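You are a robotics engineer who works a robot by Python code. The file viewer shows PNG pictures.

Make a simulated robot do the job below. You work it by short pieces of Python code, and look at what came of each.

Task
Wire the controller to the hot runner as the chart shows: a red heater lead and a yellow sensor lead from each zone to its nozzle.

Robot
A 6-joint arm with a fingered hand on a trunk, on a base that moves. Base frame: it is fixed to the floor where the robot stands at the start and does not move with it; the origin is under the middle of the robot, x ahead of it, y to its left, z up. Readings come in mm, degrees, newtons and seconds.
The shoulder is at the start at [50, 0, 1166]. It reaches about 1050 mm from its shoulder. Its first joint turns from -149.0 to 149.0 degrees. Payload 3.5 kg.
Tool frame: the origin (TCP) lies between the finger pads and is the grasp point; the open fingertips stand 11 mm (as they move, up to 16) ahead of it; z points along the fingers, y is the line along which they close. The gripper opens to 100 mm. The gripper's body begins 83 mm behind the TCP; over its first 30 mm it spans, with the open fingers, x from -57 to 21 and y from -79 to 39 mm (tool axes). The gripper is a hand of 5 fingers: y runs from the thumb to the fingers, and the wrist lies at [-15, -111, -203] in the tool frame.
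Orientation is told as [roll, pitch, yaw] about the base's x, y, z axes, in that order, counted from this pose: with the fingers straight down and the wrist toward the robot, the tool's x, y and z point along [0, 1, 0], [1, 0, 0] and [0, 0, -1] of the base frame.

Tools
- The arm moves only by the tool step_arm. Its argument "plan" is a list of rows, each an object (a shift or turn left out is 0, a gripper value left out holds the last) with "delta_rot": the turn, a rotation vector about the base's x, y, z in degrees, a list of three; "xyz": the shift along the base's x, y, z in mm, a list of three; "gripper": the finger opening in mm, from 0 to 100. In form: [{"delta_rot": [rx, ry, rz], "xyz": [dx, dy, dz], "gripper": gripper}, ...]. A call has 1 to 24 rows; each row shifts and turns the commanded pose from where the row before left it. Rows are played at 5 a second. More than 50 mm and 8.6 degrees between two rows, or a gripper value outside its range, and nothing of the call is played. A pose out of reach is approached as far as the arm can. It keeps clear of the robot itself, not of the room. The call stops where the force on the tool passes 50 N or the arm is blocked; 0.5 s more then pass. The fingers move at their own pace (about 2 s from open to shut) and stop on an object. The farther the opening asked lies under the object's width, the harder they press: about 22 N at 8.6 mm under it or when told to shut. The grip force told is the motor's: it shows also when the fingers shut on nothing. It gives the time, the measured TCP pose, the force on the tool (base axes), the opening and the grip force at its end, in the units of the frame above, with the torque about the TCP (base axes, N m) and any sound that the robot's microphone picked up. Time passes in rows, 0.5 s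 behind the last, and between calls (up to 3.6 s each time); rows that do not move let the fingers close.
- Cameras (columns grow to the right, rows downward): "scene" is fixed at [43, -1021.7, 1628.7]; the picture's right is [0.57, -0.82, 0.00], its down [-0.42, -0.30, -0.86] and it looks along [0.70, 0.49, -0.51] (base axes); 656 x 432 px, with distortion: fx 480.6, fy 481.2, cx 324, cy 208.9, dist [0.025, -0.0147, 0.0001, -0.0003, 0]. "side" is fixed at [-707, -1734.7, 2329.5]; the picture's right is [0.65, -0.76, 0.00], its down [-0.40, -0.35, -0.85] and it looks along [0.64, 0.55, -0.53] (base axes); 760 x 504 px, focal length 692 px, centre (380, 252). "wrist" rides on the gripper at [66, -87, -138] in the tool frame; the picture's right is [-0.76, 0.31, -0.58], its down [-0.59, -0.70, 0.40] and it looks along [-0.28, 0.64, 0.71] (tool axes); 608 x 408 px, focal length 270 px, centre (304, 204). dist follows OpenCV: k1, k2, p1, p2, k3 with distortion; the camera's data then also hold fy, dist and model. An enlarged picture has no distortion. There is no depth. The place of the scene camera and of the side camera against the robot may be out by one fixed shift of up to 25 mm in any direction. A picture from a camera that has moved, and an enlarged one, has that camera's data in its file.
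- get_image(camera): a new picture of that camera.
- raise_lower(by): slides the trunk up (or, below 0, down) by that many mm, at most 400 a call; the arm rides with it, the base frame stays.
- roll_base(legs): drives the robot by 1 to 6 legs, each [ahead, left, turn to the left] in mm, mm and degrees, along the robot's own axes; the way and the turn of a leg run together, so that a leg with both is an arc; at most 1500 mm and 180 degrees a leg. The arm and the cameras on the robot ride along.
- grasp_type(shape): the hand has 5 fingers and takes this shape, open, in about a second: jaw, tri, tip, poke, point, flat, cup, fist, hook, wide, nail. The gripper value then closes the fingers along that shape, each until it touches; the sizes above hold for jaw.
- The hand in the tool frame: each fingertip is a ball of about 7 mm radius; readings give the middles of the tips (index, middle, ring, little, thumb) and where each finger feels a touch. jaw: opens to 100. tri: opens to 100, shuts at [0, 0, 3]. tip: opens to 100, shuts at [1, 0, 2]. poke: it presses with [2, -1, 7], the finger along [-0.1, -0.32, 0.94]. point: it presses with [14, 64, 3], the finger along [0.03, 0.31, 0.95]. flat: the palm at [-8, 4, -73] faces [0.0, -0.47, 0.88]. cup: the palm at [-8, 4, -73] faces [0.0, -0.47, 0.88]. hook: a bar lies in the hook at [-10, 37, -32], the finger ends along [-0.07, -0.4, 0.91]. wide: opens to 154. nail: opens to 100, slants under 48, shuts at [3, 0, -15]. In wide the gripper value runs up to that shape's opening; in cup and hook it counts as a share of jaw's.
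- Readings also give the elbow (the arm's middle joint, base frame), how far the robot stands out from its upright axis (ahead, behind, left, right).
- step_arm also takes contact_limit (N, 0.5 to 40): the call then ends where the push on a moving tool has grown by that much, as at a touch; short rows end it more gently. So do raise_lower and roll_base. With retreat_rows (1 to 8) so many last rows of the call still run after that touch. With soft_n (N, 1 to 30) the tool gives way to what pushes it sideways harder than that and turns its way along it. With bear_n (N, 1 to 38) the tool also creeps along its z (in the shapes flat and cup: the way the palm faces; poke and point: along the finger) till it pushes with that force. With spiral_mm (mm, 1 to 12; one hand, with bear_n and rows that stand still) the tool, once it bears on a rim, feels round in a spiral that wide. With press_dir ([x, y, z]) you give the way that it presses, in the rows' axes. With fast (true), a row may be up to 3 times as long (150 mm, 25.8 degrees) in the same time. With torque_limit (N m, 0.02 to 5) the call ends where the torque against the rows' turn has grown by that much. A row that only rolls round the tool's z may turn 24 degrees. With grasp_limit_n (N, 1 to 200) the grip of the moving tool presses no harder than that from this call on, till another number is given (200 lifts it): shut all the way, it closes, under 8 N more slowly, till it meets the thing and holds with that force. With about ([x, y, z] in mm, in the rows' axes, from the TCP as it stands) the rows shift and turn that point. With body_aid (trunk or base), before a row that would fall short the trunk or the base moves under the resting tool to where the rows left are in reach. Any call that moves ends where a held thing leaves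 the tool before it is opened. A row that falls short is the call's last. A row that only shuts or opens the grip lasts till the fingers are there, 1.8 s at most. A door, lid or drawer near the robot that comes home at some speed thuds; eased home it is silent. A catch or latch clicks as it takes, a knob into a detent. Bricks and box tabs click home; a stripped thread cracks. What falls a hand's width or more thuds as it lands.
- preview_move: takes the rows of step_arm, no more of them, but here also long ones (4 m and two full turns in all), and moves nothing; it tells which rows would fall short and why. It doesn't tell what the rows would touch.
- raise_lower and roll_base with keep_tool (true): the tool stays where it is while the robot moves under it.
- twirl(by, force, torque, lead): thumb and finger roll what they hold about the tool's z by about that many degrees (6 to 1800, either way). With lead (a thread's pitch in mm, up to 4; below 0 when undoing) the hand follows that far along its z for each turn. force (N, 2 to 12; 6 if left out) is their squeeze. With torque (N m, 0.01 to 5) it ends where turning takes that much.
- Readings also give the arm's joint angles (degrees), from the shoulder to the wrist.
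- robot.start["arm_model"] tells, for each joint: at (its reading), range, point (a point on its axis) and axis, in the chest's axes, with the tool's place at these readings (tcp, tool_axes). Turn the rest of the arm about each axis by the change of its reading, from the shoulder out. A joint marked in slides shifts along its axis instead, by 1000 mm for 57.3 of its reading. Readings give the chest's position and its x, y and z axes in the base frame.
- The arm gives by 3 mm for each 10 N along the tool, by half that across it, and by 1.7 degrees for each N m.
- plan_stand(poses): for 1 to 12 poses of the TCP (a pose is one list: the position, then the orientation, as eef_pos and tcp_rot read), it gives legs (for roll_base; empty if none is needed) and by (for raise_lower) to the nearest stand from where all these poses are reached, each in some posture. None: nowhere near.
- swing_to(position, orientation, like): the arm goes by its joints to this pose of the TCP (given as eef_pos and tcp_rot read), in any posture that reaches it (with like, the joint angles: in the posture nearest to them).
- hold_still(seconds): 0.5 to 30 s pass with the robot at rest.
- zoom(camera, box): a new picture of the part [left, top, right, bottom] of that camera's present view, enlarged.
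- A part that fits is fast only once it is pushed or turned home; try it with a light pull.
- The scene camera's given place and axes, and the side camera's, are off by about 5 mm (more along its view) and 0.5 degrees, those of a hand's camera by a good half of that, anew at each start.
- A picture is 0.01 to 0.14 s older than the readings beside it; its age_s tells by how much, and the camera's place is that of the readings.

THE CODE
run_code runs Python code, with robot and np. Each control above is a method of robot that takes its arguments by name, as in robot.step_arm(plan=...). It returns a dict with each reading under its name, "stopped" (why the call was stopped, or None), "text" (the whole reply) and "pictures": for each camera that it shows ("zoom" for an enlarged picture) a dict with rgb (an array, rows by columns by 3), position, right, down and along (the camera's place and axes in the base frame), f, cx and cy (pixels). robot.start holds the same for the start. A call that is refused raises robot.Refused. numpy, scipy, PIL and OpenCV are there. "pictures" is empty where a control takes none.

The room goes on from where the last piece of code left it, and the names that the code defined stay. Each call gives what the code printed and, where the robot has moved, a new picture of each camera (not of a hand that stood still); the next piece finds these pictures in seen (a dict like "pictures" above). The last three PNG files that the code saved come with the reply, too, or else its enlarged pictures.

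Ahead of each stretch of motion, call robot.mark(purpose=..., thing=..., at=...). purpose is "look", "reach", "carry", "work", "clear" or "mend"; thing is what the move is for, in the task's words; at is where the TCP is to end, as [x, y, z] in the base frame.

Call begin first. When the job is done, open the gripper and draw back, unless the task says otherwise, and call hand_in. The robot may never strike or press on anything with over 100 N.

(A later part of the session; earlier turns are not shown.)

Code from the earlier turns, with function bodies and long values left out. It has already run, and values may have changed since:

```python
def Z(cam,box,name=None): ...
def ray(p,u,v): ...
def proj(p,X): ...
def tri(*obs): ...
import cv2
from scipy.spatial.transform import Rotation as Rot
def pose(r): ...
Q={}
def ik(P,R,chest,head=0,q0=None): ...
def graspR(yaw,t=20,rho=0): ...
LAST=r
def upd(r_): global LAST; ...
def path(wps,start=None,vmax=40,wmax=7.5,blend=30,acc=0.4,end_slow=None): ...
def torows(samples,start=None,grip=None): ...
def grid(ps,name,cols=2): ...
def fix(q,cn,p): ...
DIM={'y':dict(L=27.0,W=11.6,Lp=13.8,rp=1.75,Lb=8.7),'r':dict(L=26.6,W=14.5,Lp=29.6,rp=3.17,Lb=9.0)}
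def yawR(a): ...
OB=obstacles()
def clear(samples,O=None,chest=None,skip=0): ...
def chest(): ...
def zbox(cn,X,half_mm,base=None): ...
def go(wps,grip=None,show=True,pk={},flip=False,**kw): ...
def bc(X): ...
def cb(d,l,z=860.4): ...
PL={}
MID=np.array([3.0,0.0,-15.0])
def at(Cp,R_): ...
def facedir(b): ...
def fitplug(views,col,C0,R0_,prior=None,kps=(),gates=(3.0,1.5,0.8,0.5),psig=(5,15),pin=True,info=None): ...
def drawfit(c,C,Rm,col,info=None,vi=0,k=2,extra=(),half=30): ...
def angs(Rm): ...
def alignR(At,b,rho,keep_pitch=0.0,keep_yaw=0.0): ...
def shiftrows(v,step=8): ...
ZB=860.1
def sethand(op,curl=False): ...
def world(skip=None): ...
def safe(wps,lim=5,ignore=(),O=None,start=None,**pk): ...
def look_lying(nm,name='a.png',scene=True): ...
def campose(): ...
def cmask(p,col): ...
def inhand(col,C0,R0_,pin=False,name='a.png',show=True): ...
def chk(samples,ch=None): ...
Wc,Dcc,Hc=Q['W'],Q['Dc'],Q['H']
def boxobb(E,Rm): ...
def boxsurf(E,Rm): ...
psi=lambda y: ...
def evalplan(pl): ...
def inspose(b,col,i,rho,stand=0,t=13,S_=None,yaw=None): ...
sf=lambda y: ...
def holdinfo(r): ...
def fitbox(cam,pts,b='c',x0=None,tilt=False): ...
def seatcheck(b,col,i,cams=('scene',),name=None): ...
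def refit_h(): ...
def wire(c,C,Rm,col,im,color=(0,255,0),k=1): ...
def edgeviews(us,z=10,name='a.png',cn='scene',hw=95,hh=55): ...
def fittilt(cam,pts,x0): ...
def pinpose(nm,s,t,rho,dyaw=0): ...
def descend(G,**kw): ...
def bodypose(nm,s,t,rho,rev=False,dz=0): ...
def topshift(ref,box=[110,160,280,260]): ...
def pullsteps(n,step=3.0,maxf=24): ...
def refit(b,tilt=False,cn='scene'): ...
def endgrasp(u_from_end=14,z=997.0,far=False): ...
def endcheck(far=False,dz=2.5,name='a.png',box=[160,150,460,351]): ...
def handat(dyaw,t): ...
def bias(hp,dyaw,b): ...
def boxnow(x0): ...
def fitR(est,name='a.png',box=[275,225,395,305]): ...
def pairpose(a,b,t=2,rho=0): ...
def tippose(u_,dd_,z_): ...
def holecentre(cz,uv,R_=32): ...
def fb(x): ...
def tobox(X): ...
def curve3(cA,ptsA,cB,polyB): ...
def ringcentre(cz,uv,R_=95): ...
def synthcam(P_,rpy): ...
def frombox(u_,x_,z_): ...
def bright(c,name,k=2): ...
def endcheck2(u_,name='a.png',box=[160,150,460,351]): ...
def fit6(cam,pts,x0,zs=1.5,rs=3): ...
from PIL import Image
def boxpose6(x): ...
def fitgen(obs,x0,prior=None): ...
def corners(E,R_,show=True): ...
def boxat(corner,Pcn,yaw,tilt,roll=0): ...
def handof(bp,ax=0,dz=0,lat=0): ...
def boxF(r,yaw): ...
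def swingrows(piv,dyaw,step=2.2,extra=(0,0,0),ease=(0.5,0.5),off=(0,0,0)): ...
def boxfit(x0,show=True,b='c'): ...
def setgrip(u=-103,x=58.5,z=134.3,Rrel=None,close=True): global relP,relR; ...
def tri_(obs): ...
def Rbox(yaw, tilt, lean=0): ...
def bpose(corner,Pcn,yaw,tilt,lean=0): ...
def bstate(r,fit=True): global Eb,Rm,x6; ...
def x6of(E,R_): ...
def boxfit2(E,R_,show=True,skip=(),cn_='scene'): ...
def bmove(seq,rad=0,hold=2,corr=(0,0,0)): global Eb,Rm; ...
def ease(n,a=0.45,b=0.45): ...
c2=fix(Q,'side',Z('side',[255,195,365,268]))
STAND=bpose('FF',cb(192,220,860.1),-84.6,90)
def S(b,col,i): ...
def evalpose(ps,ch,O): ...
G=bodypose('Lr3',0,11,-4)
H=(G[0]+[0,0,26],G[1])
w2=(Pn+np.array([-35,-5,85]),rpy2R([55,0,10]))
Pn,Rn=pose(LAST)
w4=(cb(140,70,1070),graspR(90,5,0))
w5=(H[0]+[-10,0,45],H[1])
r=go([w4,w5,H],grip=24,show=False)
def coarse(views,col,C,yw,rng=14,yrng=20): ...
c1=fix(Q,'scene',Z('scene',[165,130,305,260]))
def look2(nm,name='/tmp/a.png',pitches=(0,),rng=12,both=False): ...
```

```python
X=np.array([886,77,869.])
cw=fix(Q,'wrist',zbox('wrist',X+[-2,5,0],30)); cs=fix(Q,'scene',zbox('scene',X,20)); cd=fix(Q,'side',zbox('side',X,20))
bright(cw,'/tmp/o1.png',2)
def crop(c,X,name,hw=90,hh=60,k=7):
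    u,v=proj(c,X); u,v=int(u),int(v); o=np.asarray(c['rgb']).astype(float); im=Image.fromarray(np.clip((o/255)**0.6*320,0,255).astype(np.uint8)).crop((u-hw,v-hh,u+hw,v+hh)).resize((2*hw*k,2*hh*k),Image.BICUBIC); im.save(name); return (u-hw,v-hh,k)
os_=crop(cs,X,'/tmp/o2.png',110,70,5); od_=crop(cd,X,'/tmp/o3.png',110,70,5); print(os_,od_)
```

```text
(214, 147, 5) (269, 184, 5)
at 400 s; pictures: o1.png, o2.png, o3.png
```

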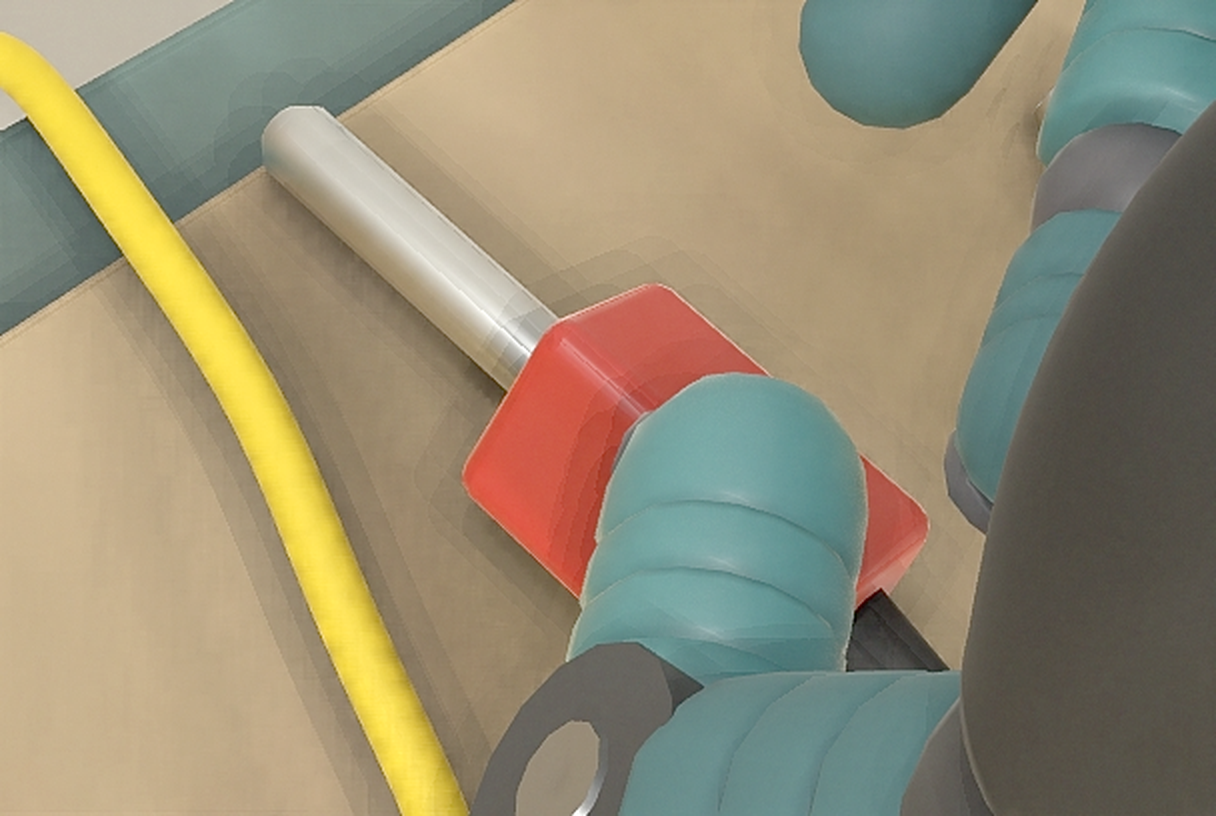

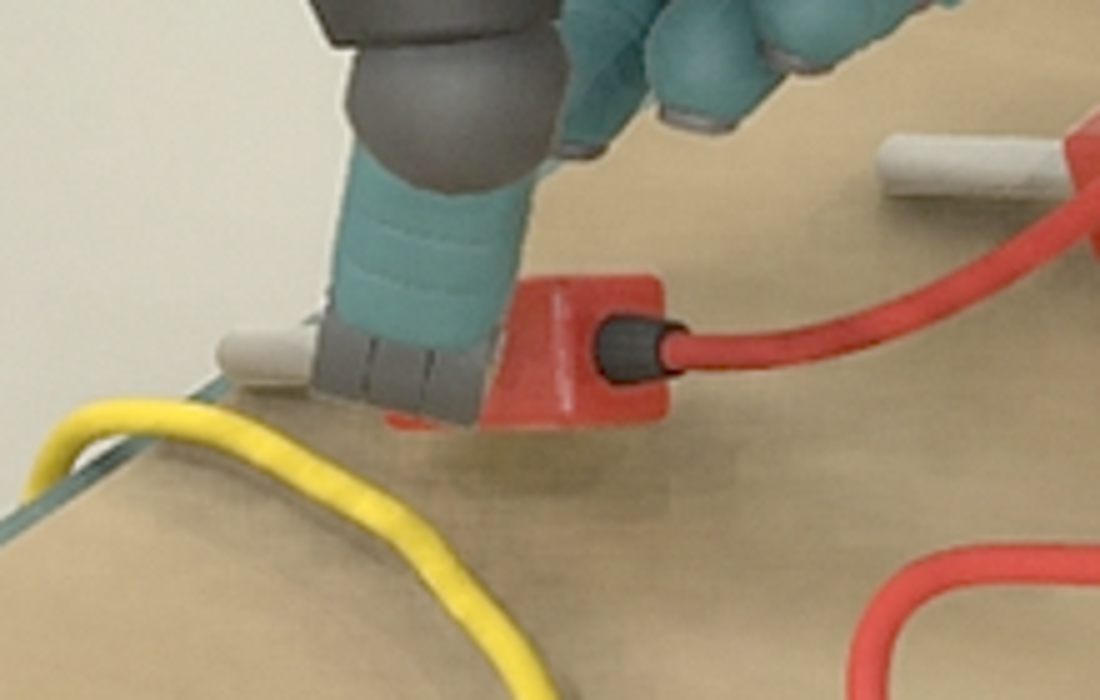

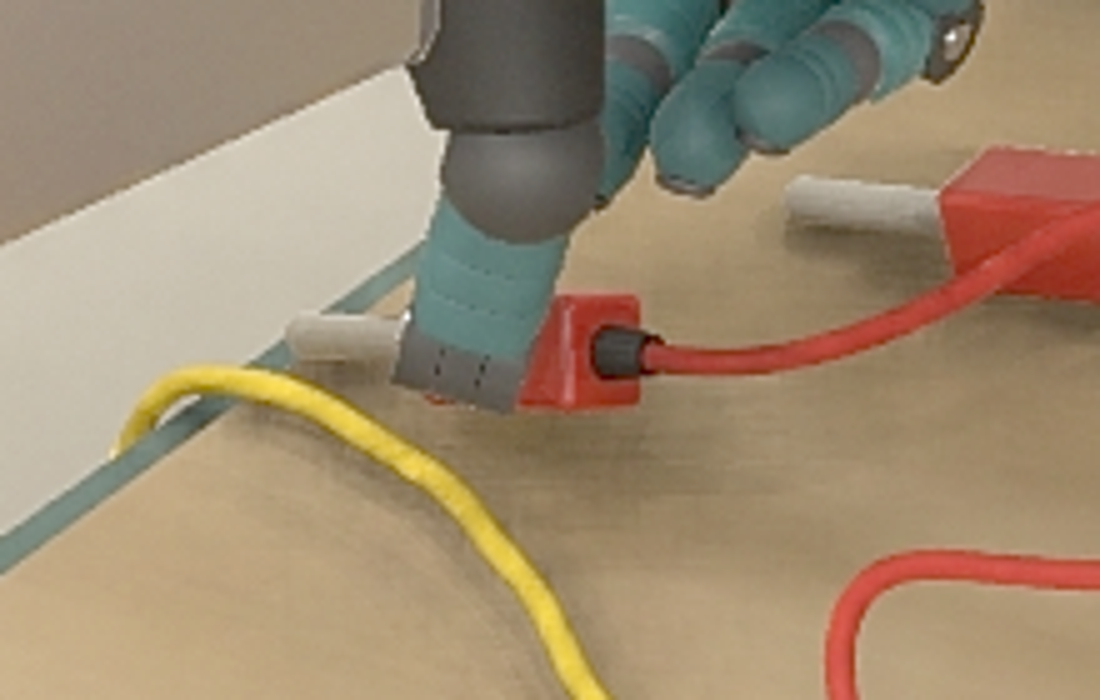

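```python
un=lambda o,u,v:(o[0]+u/o[2],o[1]+v/o[2])
tp=tri_([(cw,283/2,128/2),(cs,*un(os_,222,358)),(cd,*un(od_,293,338))]); print('tip',tp,tri((cw,283/2,128/2),(cs,*un(os_,222,358)))) 
o,d=ray(cs,*un(os_,680,352)); d/=np.linalg.norm(d); ts=np.arange(1200,1700,0.5); Xs=o+ts[:,None]*d; e=np.abs(np.linalg.norm(Xs-tp,axis=1)-65.5); j=np.argmin(e+1e3*(Xs[:,2]<866)); bt=Xs[j]; print('boot',bt)
a=(tp-bt)/np.linalg.norm(tp-bt); yw=np.degrees(np.arctan2(a[1],a[0])); pt=np.degrees(np.arcsin(a[2])); print(yw,pt)
res=[]
for ro in (-40,-20,0,20,40):
    inf={}; R0p=yawR(yw)@Rot.from_euler('y',-pt,degrees=True).as_matrix()@Rot.from_euler('x',ro,degrees=True).as_matrix()
    C2,Rp,n=fitplug([cw,cs],'r',tp-a*43,R0p,psig=(3,8),info=inf,gates=(3,2,1.5,0.8,0.5),kps=[(1,'boot',*un(os_,680,352),1.0),(1,'tip',*un(os_,217,358),1.0)])
    print(ro,C2.round(1),angs(Rp).round(1),n,round(inf['cost'],1)); res.append((inf['cost']-0.3*n[0][0]-0.5*n[0][1],C2,Rp,inf))
_,C2,Rp,inf=min(res,key=lambda t:t[0])
im=Image.fromarray(np.asarray(cs['rgb'])); wire(cs,C2,Rp,'r',im); u,v=proj(cs,C2)
grid([drawfit(cw,C2,Rp,'r',inf,k=1,half=38),np.array(im.crop((int(u)-110,int(v)-100,int(u)+110,int(v)+100)).resize((440,400),Image.LANCZOS))],'/tmp/a.png')
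```

```text
tip [874.3 115.  862.2] (array([874.6, 114.7, 862.5]), [2.1, 2.1])
boot [883.1  52.3 878.6]
98.02913571658833 -14.470482016545414
-40 [884.6  73.3 871.2] [-15.6  98.1 -63.3] [(278, 32), (58, 22)] 80.6
-20 [882.3  72.6 874.7] [-15.4  98.   21.1] [(309, 31), (34, 22)] 81.0
0 [883.6  73.  872.4] [-14.8  98.2  18.3] [(279, 32), (36, 22)] 69.4
20 [883.7  73.  872.3] [-14.8  98.2  18.6] [(279, 32), (46, 22)] 70.7
40 [884.6  73.3 871.3] [-15.6  98.1  21. ] [(278, 32), (58, 22)] 77.0
at 400 s; pictures: a.png
```

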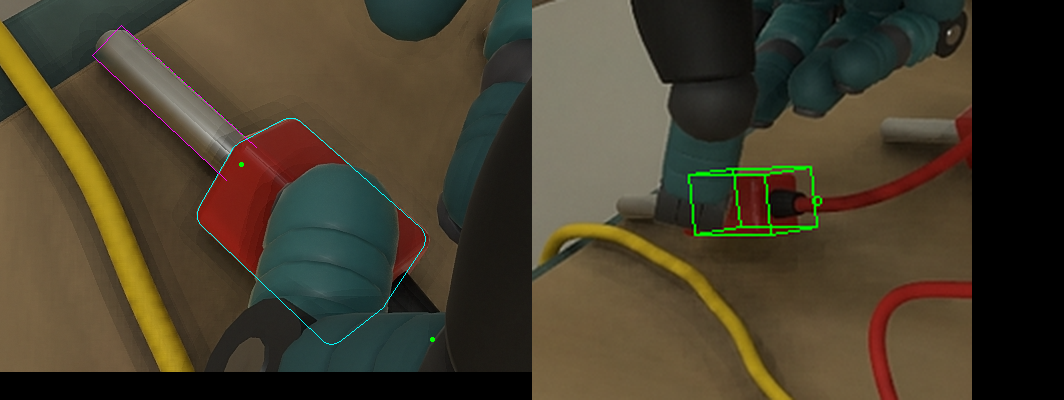

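```python
Cp=np.array([883.7,73.4,872.6]); Rg=graspR(98,-3,10); G=(Cp-Rg@np.array([2.9,0,-14.4]),Rg)
PL['Lr3']=(Cp,98); sethand(26); print(chk([G]),{k:v for k,v in clear([G],world('Lr3')).items() if v[0]<15})
robot.mark(purpose='reach',thing='red heater lead',at=[float(x) for x in G[0]])
Pc,Rc,Pn,Rn=campose(); sm=path([(G[0]+[0,0,17],Rg),G],start=(Pc,Rc),vmax=12,wmax=7,blend=4); print(len(sm))
r=upd(robot.step_arm(plan=torows(sm,start=(Pc,Rc),grip=27))); holdinfo(r)
Pc,Rc,Pn,Rn=campose(); print(Pc-G[0])
Ct=Rc.T@(Cp-Pc); Rt=Rc.T@Rp; C1,R1=inhand('r',Ct,Rt,pin=True,name='/tmp/a.png'); print(Ct)
```

```text
[] {'board': (2.4, 0, 3), 'Lr4p': (12.0, 0, 3)}
8
[882.6, 72.2, 856.5] [-3.2, 9.8, 7.7] F [-0.2, 0.1, 0.4] M [0.0, -0.02, 0.0] 0.1 [None, None, None, None, None] None None
[-0.8  3.4 -1.6]
in hand [  0.   -1.1 -11.2] [23.2 10.4 26.8] [(102, 30)] 20.0
[ -0.7   0.1 -15.8]
at 402 s; pictures: scene, wrist, side, a.png
```

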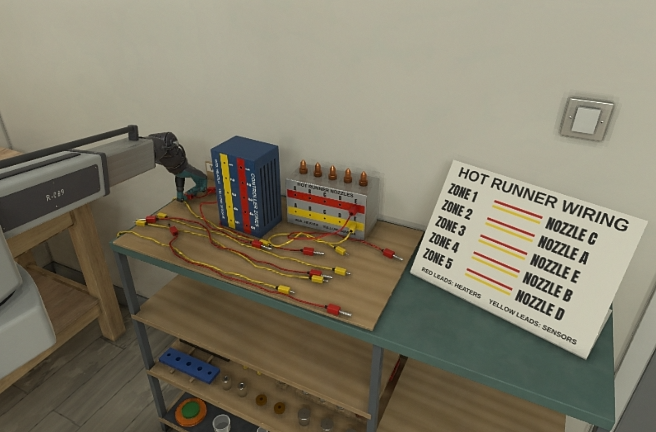

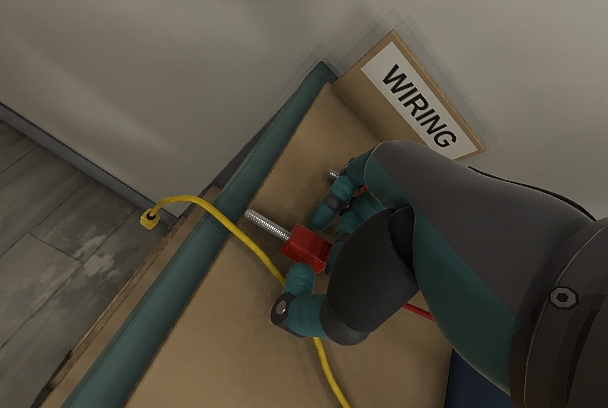

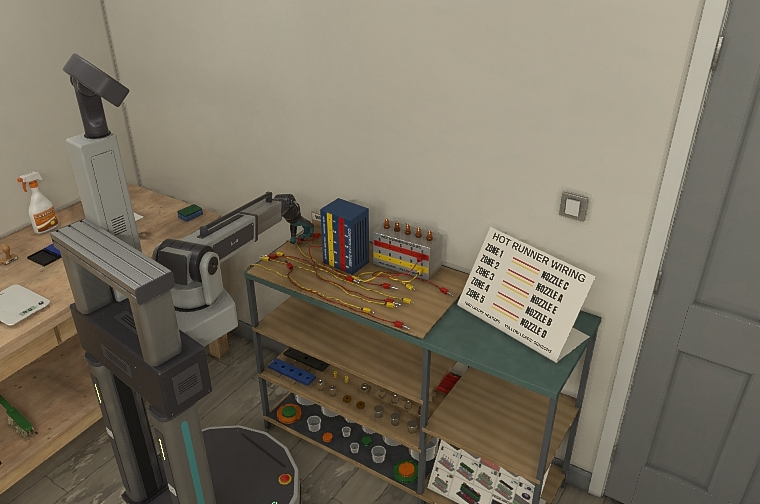

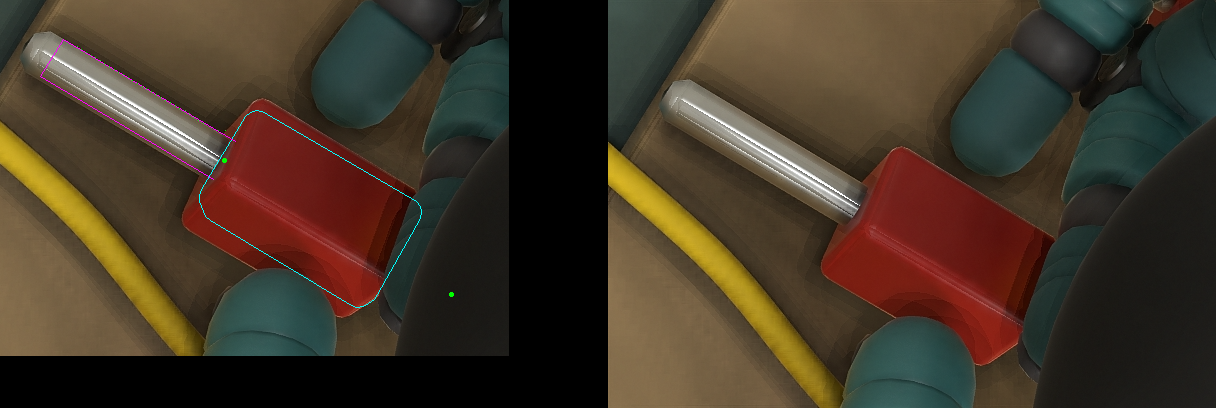

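```python
d=G[0]-Pc
r=upd(robot.step_arm(plan=[{'xyz':[float(x) for x in d]},{'gripper':0},{}],grasp_limit_n=18)); holdinfo(r); print(r['grip_width'],r['fingertips'])
def nomplug(t=11): return np.array([3.5,0,-14.0]),Rot.from_euler('y',-t,degrees=True).as_matrix()
C0,R0p=nomplug(11); C1,R1=inhand('r',C0,R0p,pin=True,name='/tmp/a.png')
```

```text
[882.8, 68.2, 858.9] [-3.2, 9.8, 7.7] F [0.2, 0.2, -0.8] M [0.04, -0.01, -0.03] 18.3 [[3.8, 6.8, -16.2], None, None, None, [2.1, -9.1, -12.7]] None None
8.6 [[4.2, 10.2, -15.7], [-7.8, -16.0, -40.2], [-22.8, -19.1, -48.2], [-30.7, -16.7, -57.9], [2.5, -13.9, -14.5]]
in hand [  6.6  -2.4 -15.6] [11.8 -2.3 -4.5] [(452, 32)] 10.4
at 404 s; pictures: scene, wrist, side, a.png
```

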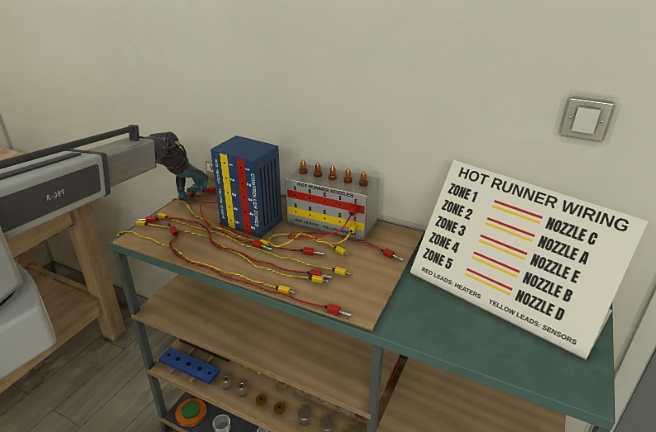

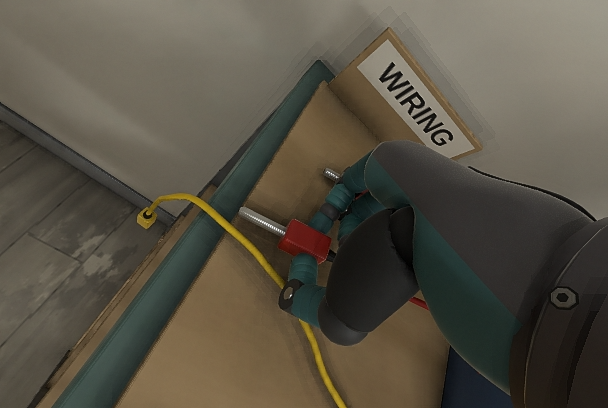

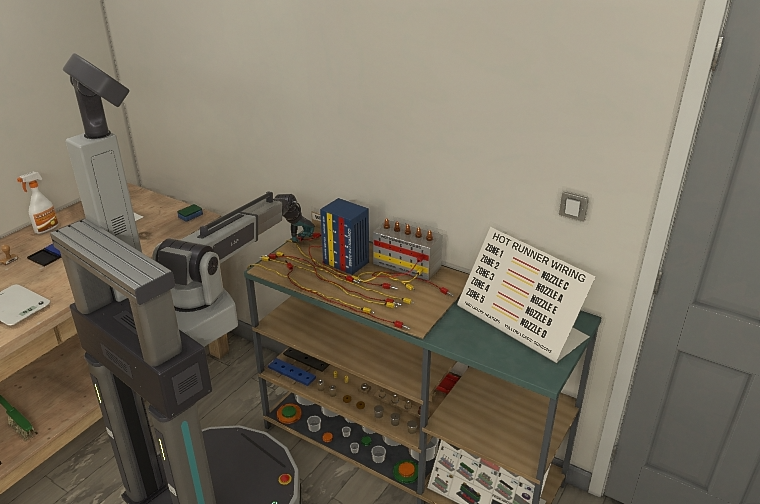

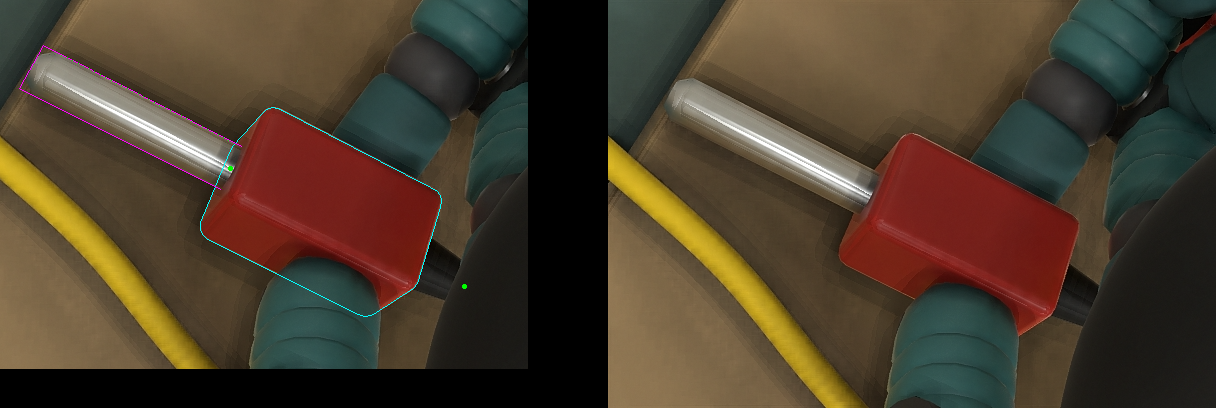

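```python
sethand(14,True); Pn,Rn=pose(LAST); CH,RH=C1,R1
def seatpose(b,col,i,rho,stand,C=None,Rp=None,keep=0.5):
    """hand pose with the held plug's tip 'stand' mm before the socket's mouth"""
    C=CH if C is None else C; Rp=RH if Rp is None else Rp; d=DIM[col]; Ri=alignR(Rp[:,0],b,rho,keep_pitch=keep)
    return S(b,col,i)-facedir(b)*stand-Ri@(C+Rp[:,0]*(d['L']/2+d['Lp'])),Ri
I=seatpose('c','r',1,5,16)
car=[(Pn+[0,-3,30],Rn),at(cb(228,72,950),graspR(85,6,5)),at(cb(152,135,1005),graspR(58,10,3)),at(cb(120,235,1026),graspR(25,11,3))]
safe(car,O=world('Lr3'),ignore=('board','Lr4')); print(chk([I,seatpose('c','r',1,5,-36)]))
robot.mark(purpose='carry',thing='red heater lead',at=[float(x) for x in seatpose('c','r',1,5,-29.5)[0]])
r=go(car,show=False,pk=dict(vmax=30,wmax=7)); holdinfo(r)
c1=fix(Q,'scene',Z('scene',[165,130,305,260])); bright(c1,'/tmp/o2.png',2)
c2=fix(Q,'side',Z('side',[275,185,395,290])); bright(c2,'/tmp/o1.png',1.5)
```

```text
rows 13 [(9, 3, np.float64(-0.0)), (10, 3, np.float64(-0.1)), (11, 3, np.float64(-0.1)), (12, 3, np.float64(-0.0))] {}
Traceback (most recent call last):
  File "code216", line 8, in <module>
    safe(car,O=world('Lr3'),ignore=('board','Lr4')); print(chk([I,seatpose('c','r',1,5,-36)]))
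    ~~~~^^^^^^^^^^^^^^^^^^^^^^^^^^^^^^^^^^^^^^^^^^^
  File "code79", line 5, in safe
    assert not bad and all(v[0]>lim for k,v in cl.items() if not any(k.startswith(g) for g in ignore))
           ^^^^^^^^^^^^^^^^^^^^^^^^^^^^^^^^^^^^^^^^^^^^^^^^^^^^^^^^^^^^^^^^^^^^^^^^^^^^^^^^^^^^^^^^^^^
AssertionError
at 404 s; pictures: none, as the robot has not moved
```

```python
car=[(Pn+[0,-3,30],Rn),at(cb(232,72,950),graspR(85,6,5)),at(cb(160,135,1005),graspR(55,8,3)),at(cb(130,235,1026),graspR(22,9,3))]
c_,hd=chest(); print([round(ik(p,R_,c_,hd)[3],1) for p,R_ in path(car+[I])]); print(clear(path(car+[I]),{'c':OB['c']}))
for rho in (-10,0,5,15): print(rho,[round(ik(*seatpose('c','r',1,rho,s),c_,hd)[3],1) for s in (16,-30)])
```

```text
[np.float64(10.2), np.float64(9.3), np.float64(7.5), np.float64(5.8), np.float64(4.6), np.float64(3.4), np.float64(2.4), np.float64(1.5), np.float64(1.2), np.float64(1.1), np.float64(1.1), np.float64(1.1), np.float64(1.2), np.float64(1.5), np.float64(1.7), np.float64(1.9)]
{'c': (19.4, 9, 4)}
-10 [np.float64(2.1), np.float64(4.7)]
0 [np.float64(1.9), np.float64(4.6)]
5 [np.float64(1.9), np.float64(4.5)]
15 [np.float64(1.9), np.float64(4.6)]
at 404 s; pictures: none, as the robot has not moved
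```

```python
safe(car,O=world('Lr3'),ignore=('board','Lr4'))
robot.mark(purpose='carry',thing='red heater lead',at=[float(x) for x in seatpose('c','r',1,5,-29.5)[0]])
r=go(car,show=False,pk=dict(vmax=30,wmax=7)); holdinfo(r)
c1=fix(Q,'scene',Z('scene',[165,130,305,260])); bright(c1,'/tmp/o2.png',2)
c2=fix(Q,'side',Z('side',[275,185,395,290])); bright(c2,'/tmp/o1.png',1.5)
```

```text
rows 14 [] {}
[772.0, -135.4, 1011.0] [9.1, 3.1, -67.7] F [1.0, 1.6, 0.4] M [0.0, -0.02, 0.02] 17.8 [[2.7, 8.1, -15.0], None, None, None, [1.9, -8.4, -12.0]] None None
at 408 s; pictures: scene, wrist, side, o2.png, o1.png
```

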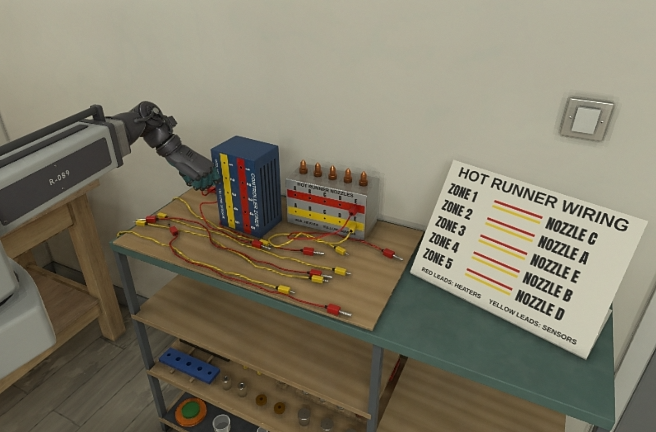

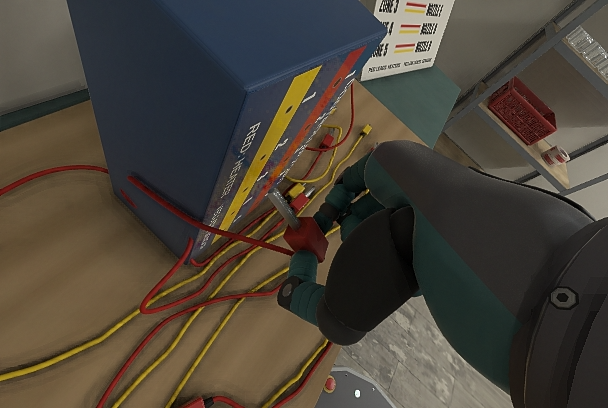

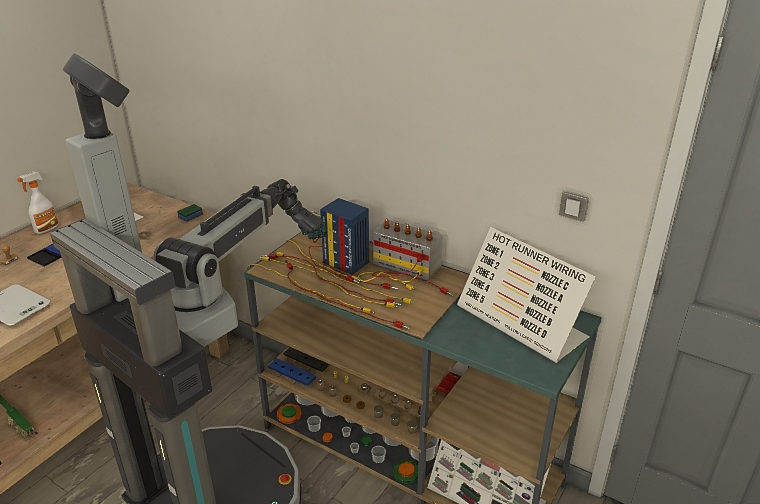

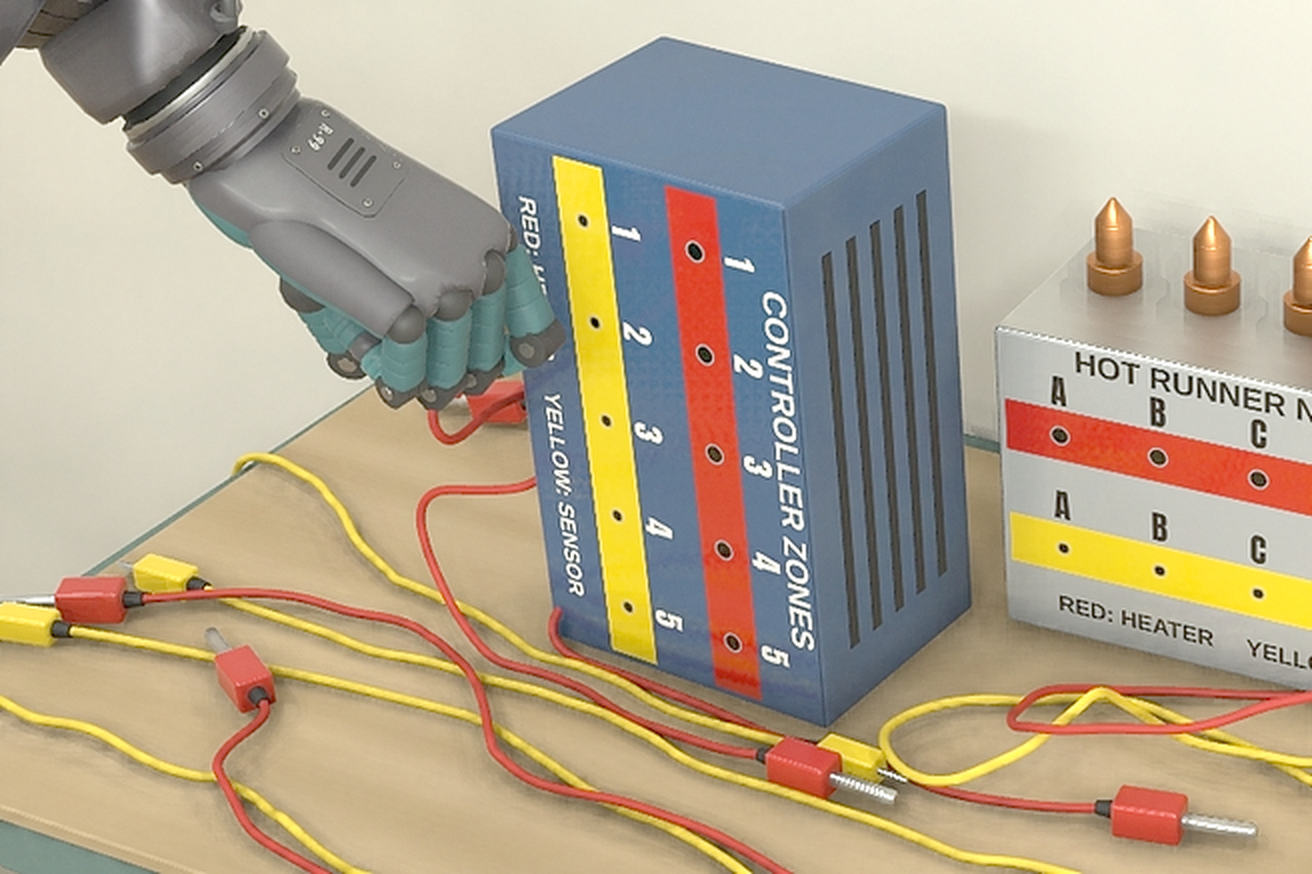

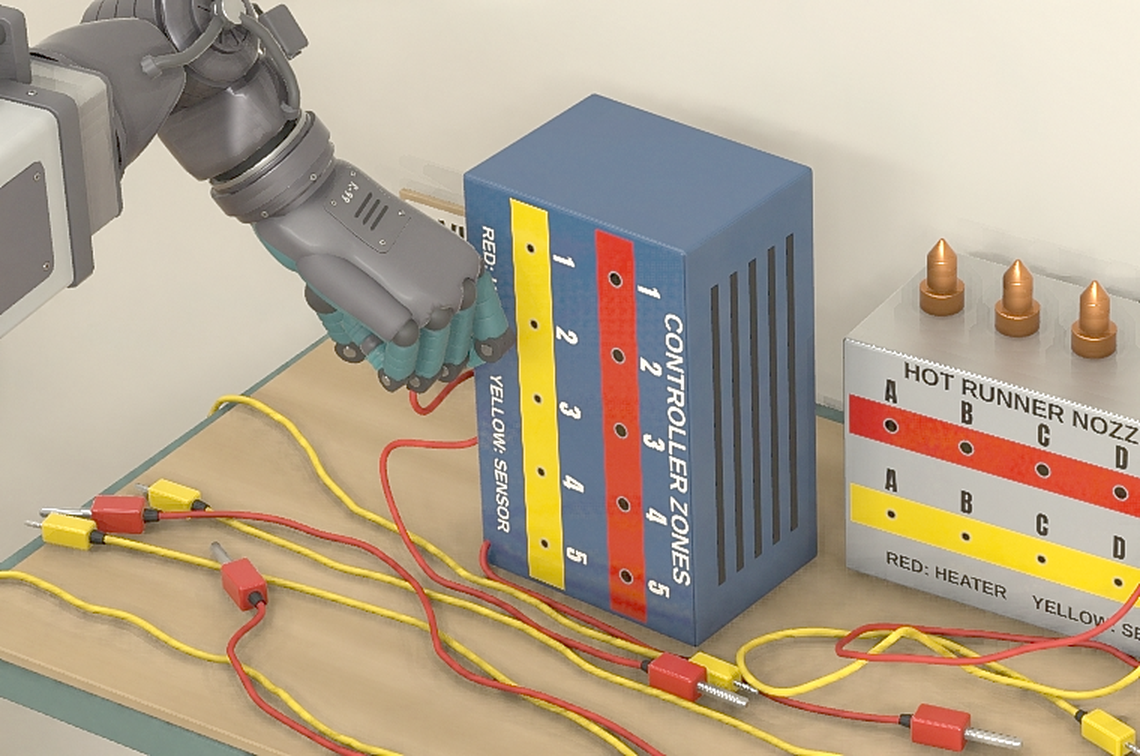

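```python
w=fix(Q,'wrist',Z('wrist',[70,140,280,300])); bright(w,'/tmp/o1.png',2)
wa=fix(Q,'wrist',Z('wrist',[90,155,180,215])); bright(wa,'/tmp/o2.png',1.6)
wb=fix(Q,'wrist',Z('wrist',[150,215,240,275])); bright(wb,'/tmp/o3.png',1.6)
print(LAST['force'])
```

```text
[1.0, 1.6, 0.4]
at 409 s; pictures: o1.png, o2.png, o3.png
```

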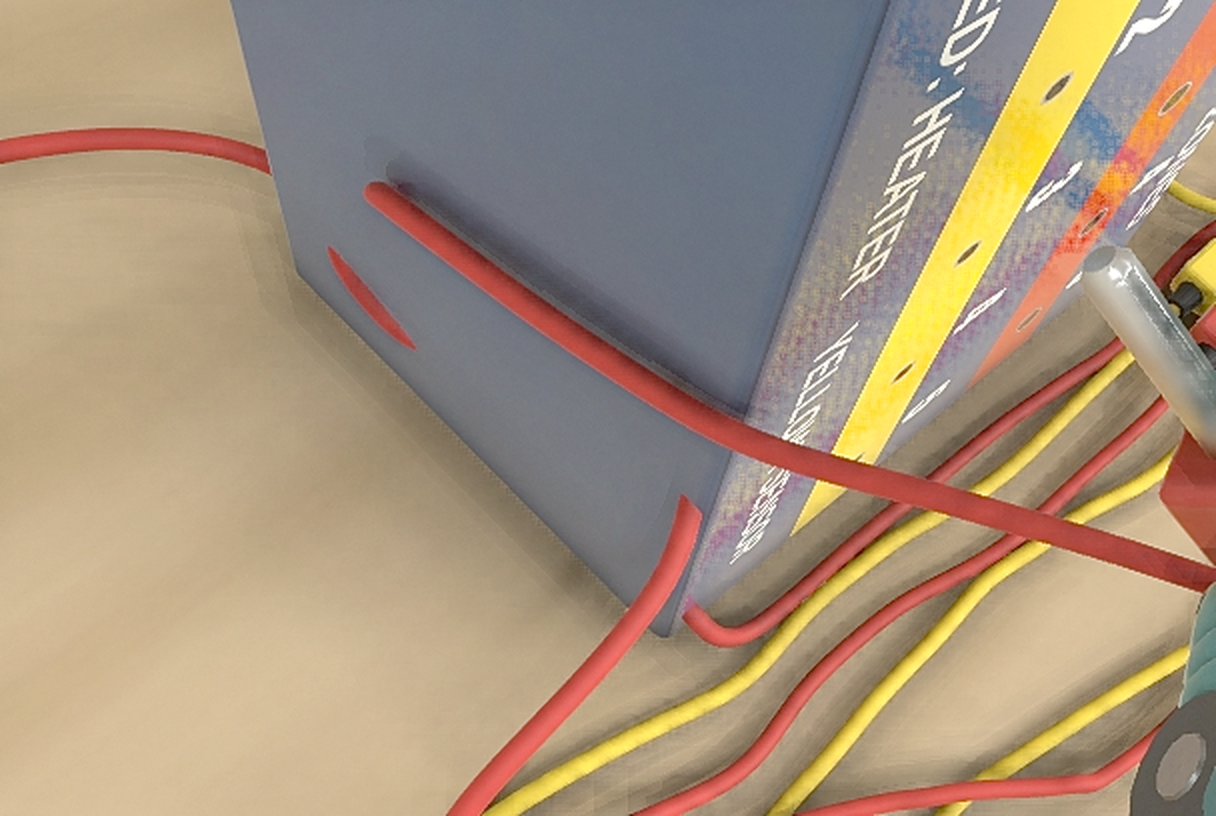

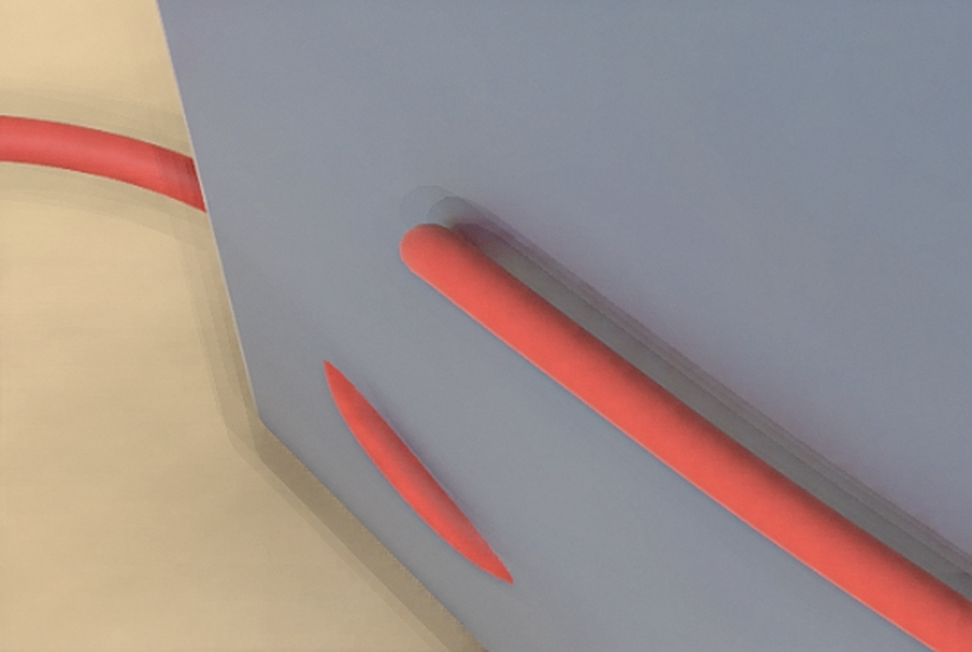

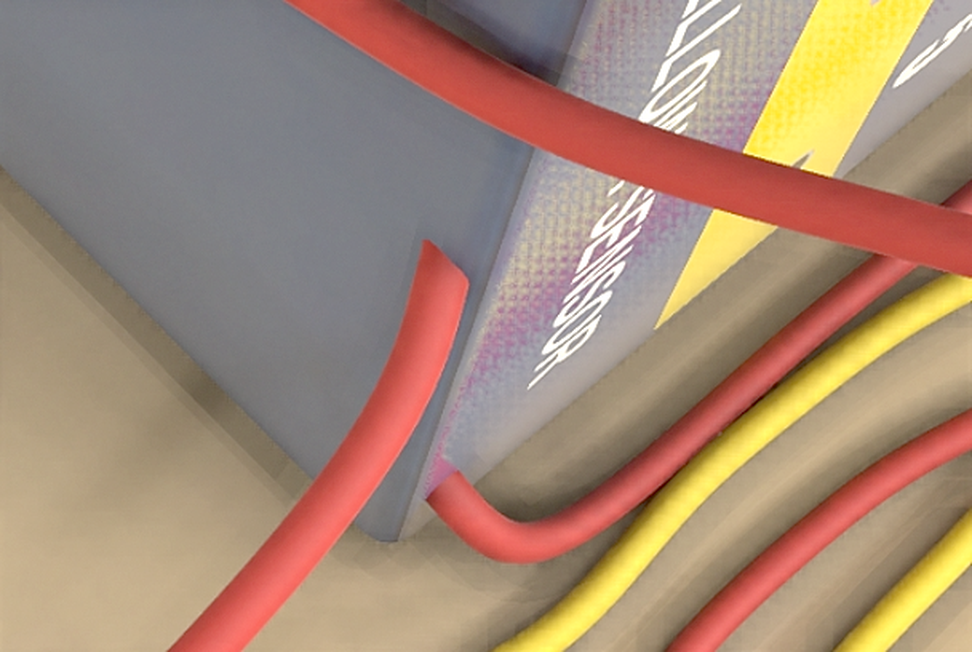

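```python
Eb,Rm=STAND
def onunder(c,u,v):
    o,d=ray(c,u,v); n=Rm[:,2]; X=o+d*((Eb-o)@n)/(d@n); b=tobox(X); return X,np.array([Wc/2-b[0],b[1]])
for nm,uv in dict(r3back=(378,190),r3front=(690,503),graze0=(330,248),graze1=(413,348),cornerFF=(664,636),cornerBF=(298,272)).items():
    X,sx=onunder(w,uv[0]/2,uv[1]/2); print(nm,X.round(),bc(X).round(),'s,x',sx.round())
X3,_=onunder(w,378/2,190/2); Pc,Rc,Pn,Rn=campose(); C1,R1=inhand('r',CH,RH,pin=True,name='/tmp/a.png'); boot=Pc+Rc@(C1-R1[:,0]*23); print(boot,np.linalg.norm(boot-X3))
```

```text
r3back [ 912. -103.  934.] [272. 225.] s,x [74. 80.]
r3front [ 839. -110.  935.] [199. 220.] s,x [75.  7.]
graze0 [ 930. -101.  889.] [290. 226.] s,x [29. 98.]
graze1 [ 908. -104.  881.] [268. 224.] s,x [21. 76.]
cornerFF [ 836. -110.  863.] [196. 220.] s,x [3. 4.]
cornerBF [ 944. -100.  859.] [304. 226.] s,x [ -1. 112.]
in hand [  4.2  -0.4 -10.4] [21.7 -2.5 -9.5] [(195, 12)] 18.7
[ 756.2 -145.1 1026.1] 186.12134767798793
at 409 s; pictures: a.png
```

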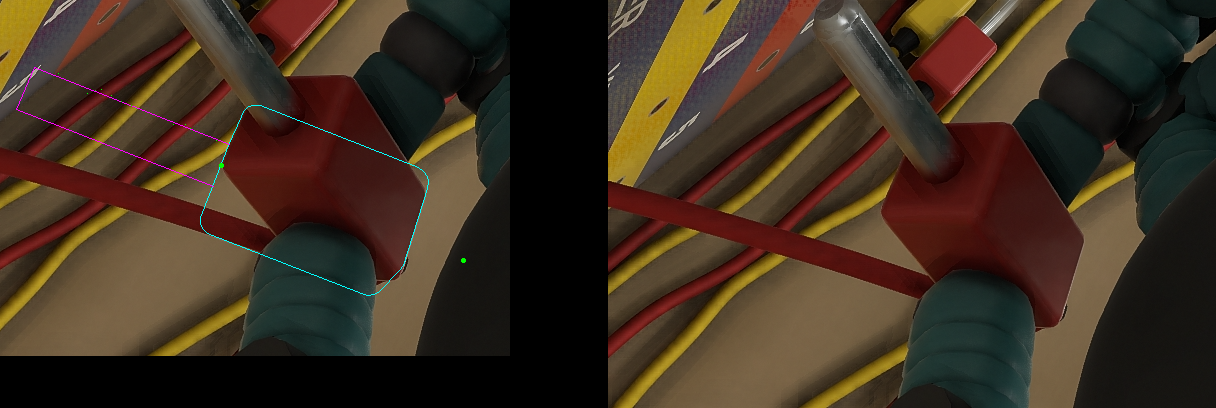

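```python
nL=-Rm[:,2]; yL=np.degrees(np.arctan2(nL[1],nL[0])); print(yL)
Rpull=graspR(yL,11,0)
back=[at(cb(165,140,1000),graspR(55,8,3)),at(cb(235,72,955),graspR(85,10,0)),at(X3+nL*172,Rpull)]
safe(back,O=world('Lr3'),ignore=('board',))
robot.mark(purpose='mend',thing='red heater lead',at=[float(x) for x in at(X3+nL*215,Rpull)[0]])
r=go(back,show=False,pk=dict(vmax=30,wmax=7)); holdinfo(r)
r=upd(robot.step_arm(plan=shiftrows(nL*66,3),contact_limit=4)); holdinfo(r); print('reach',(np.array(r['eef_pos'])+pose(r)[1]@MID-X3)@nL)
c1=fix(Q,'scene',Z('scene',[140,130,280,260])); bright(c1,'/tmp/o2.png',2)
```

```text
95.4
rows 12 [] {}
[894.4, 68.8, 919.6] [11.1, 0.0, 5.4] F [-0.2, -0.9, -0.4] M [-0.03, 0.0, 0.01] 18.3 [[3.1, 8.1, -14.2], None, None, None, [3.3, -7.4, -13.1]] None None
[894.4, 93.7, 920.8] [11.1, -0.1, 5.4] F [-0.2, -4.4, 0.2] M [0.0, -0.04, 0.0] 17.9 [[3.9, 7.4, -14.1], None, None, None, [4.8, -7.9, -12.2]] stopped in row 11: the force on the tool changed by as much as was asked; the commanded pose now lies on the row's line, as far along as the tool got None
reach 197.72505319749362
at 415 s; pictures: scene, wrist, side, o2.png
```

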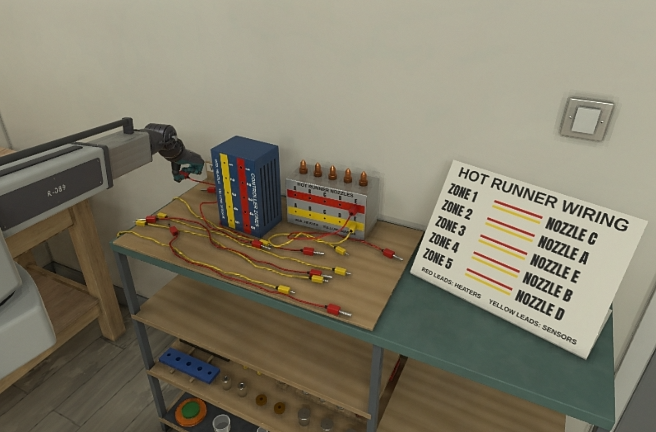

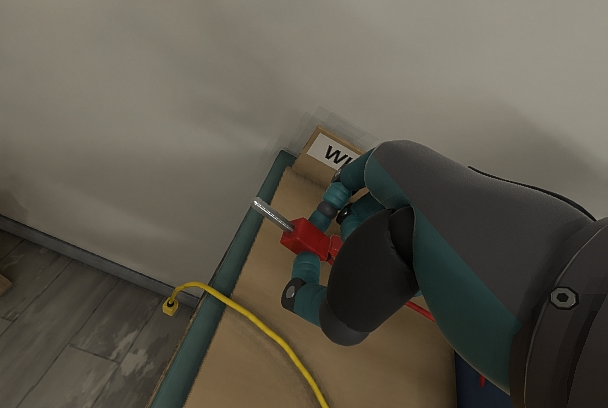

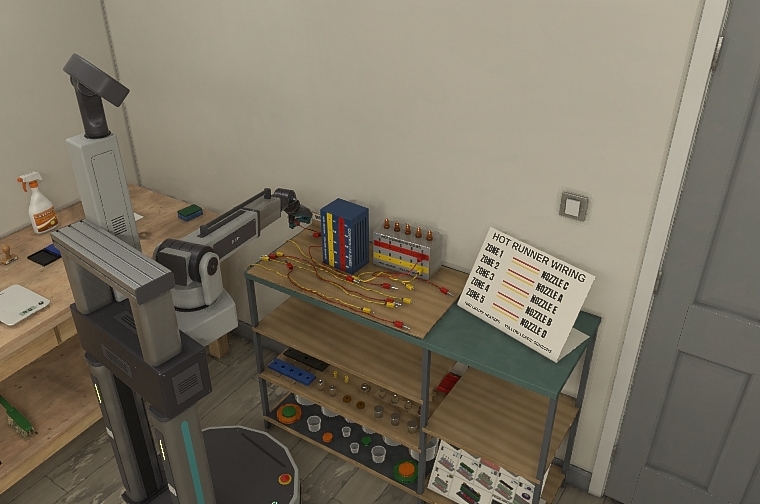

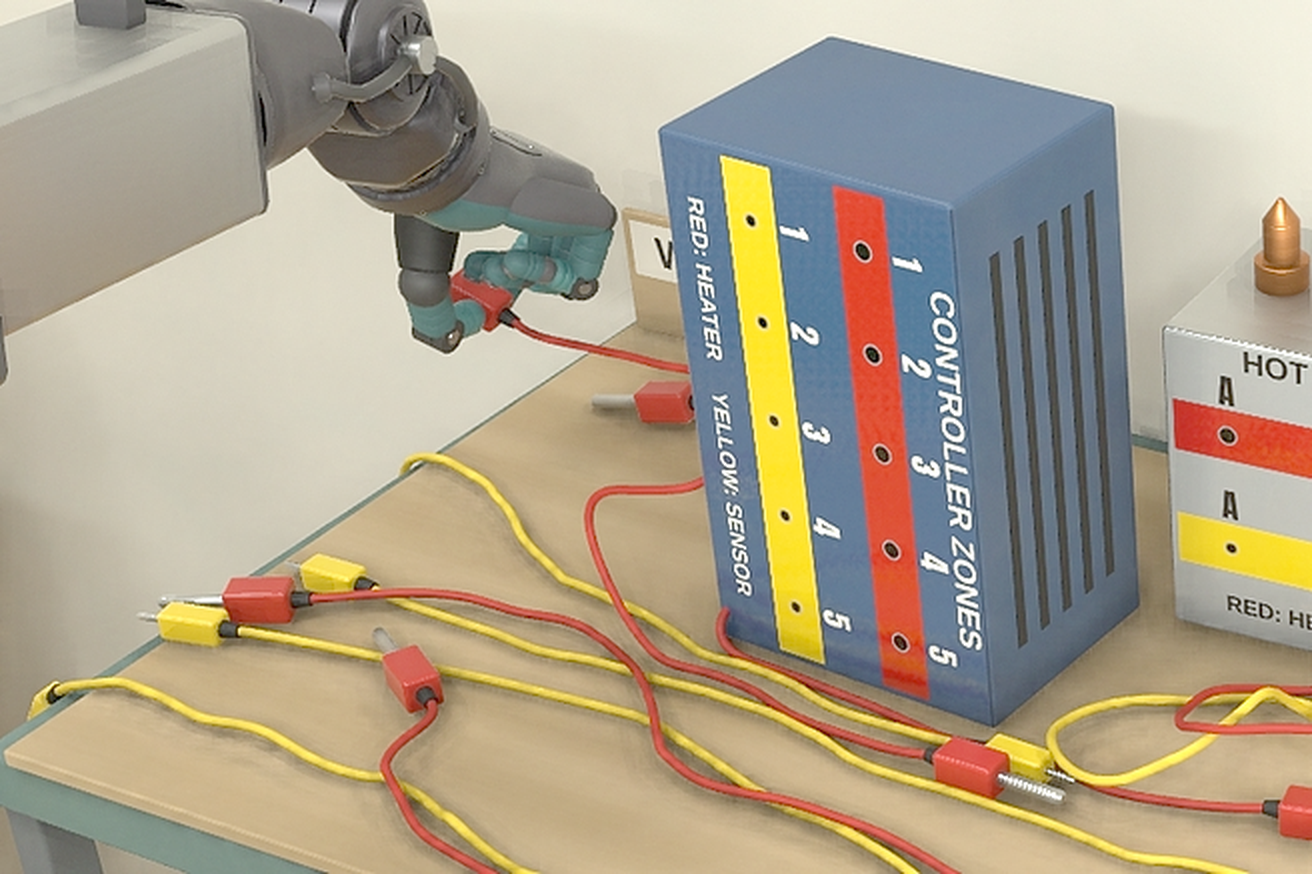

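```python
def pullon(dirv,step=1.5,fmax=12,n=14):
    out=[]
    for k in range(n):
        r=upd(robot.step_arm(plan=shiftrows(dirv*step,9))); F=np.array(r['force']); f=-F@dirv
        print(k,round((np.array(r['eef_pos'])+pose(r)[1]@MID-X3)@dirv,1),F,r['grip_width'],r.get('touch') and (r['touch'][0],r['touch'][4]),r.get('heard'),r['stopped']); out.append(f)
        if f>fmax or r['stopped'] or (len(out)>1 and f<max(out)-3): break
    return out
pullon(nL)
c1=fix(Q,'scene',Z('scene',[140,130,280,260])); bright(c1,'/tmp/o2.png',1.5)
```

```text
0 198.9 [-0.4 -5.3  0.2] 7.8 ([3.5, 8.3, -14.4], [5.0, -8.8, -11.8]) None None
1 200.4 [ 0.6 -3.5  0.4] 8.0 ([5.1, 8.2, -14.0], [3.1, -7.1, -12.7]) None None
2 202.2 [-0.1 -3.4  0.6] 8.0 ([5.1, 7.7, -14.2], [3.5, -7.0, -13.2]) None None
3 204.0 [ 0.3 -5.3 -0.3] 8.2 ([2.8, 7.5, -14.8], [2.8, -7.7, -13.8]) None None
4 203.9 [-0.1 -7.9  1.3] 8.3 ([3.0, 7.8, -15.0], [2.0, -7.9, -13.6]) None None
5 205.6 [-3.  -7.8  0.2] 8.0 ([2.6, 7.3, -14.6], [2.7, -8.2, -13.3]) None None
6 206.6 [ 0.  -8.3  0. ] 8.4 ([3.1, 8.0, -13.9], [1.8, -8.1, -13.8]) None None
7 207.6 [-2.2 -8.1  1. ] 8.4 ([3.2, 7.4, -14.7], [2.9, -7.8, -13.0]) None None
8 208.8 [-0.1 -8.8  0.7] 8.4 ([3.8, 7.6, -13.8], [2.3, -8.2, -13.2]) None None
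9 212.5 [-2.1 -9.6  0.1] 8.3 ([3.0, 8.1, -14.3], [0.5, -8.0, -12.5]) None None
10 212.5 [-1.7 -7.3 -0.7] 8.3 ([2.9, 8.2, -12.8], [0.2, -7.6, -13.9]) None None
11 213.7 [-1.3 -6.3  0.5] 8.4 ([4.1, 8.0, -14.2], [1.1, -8.1, -12.6]) None None
at 422 s; pictures: scene, wrist, side, o2.png
```

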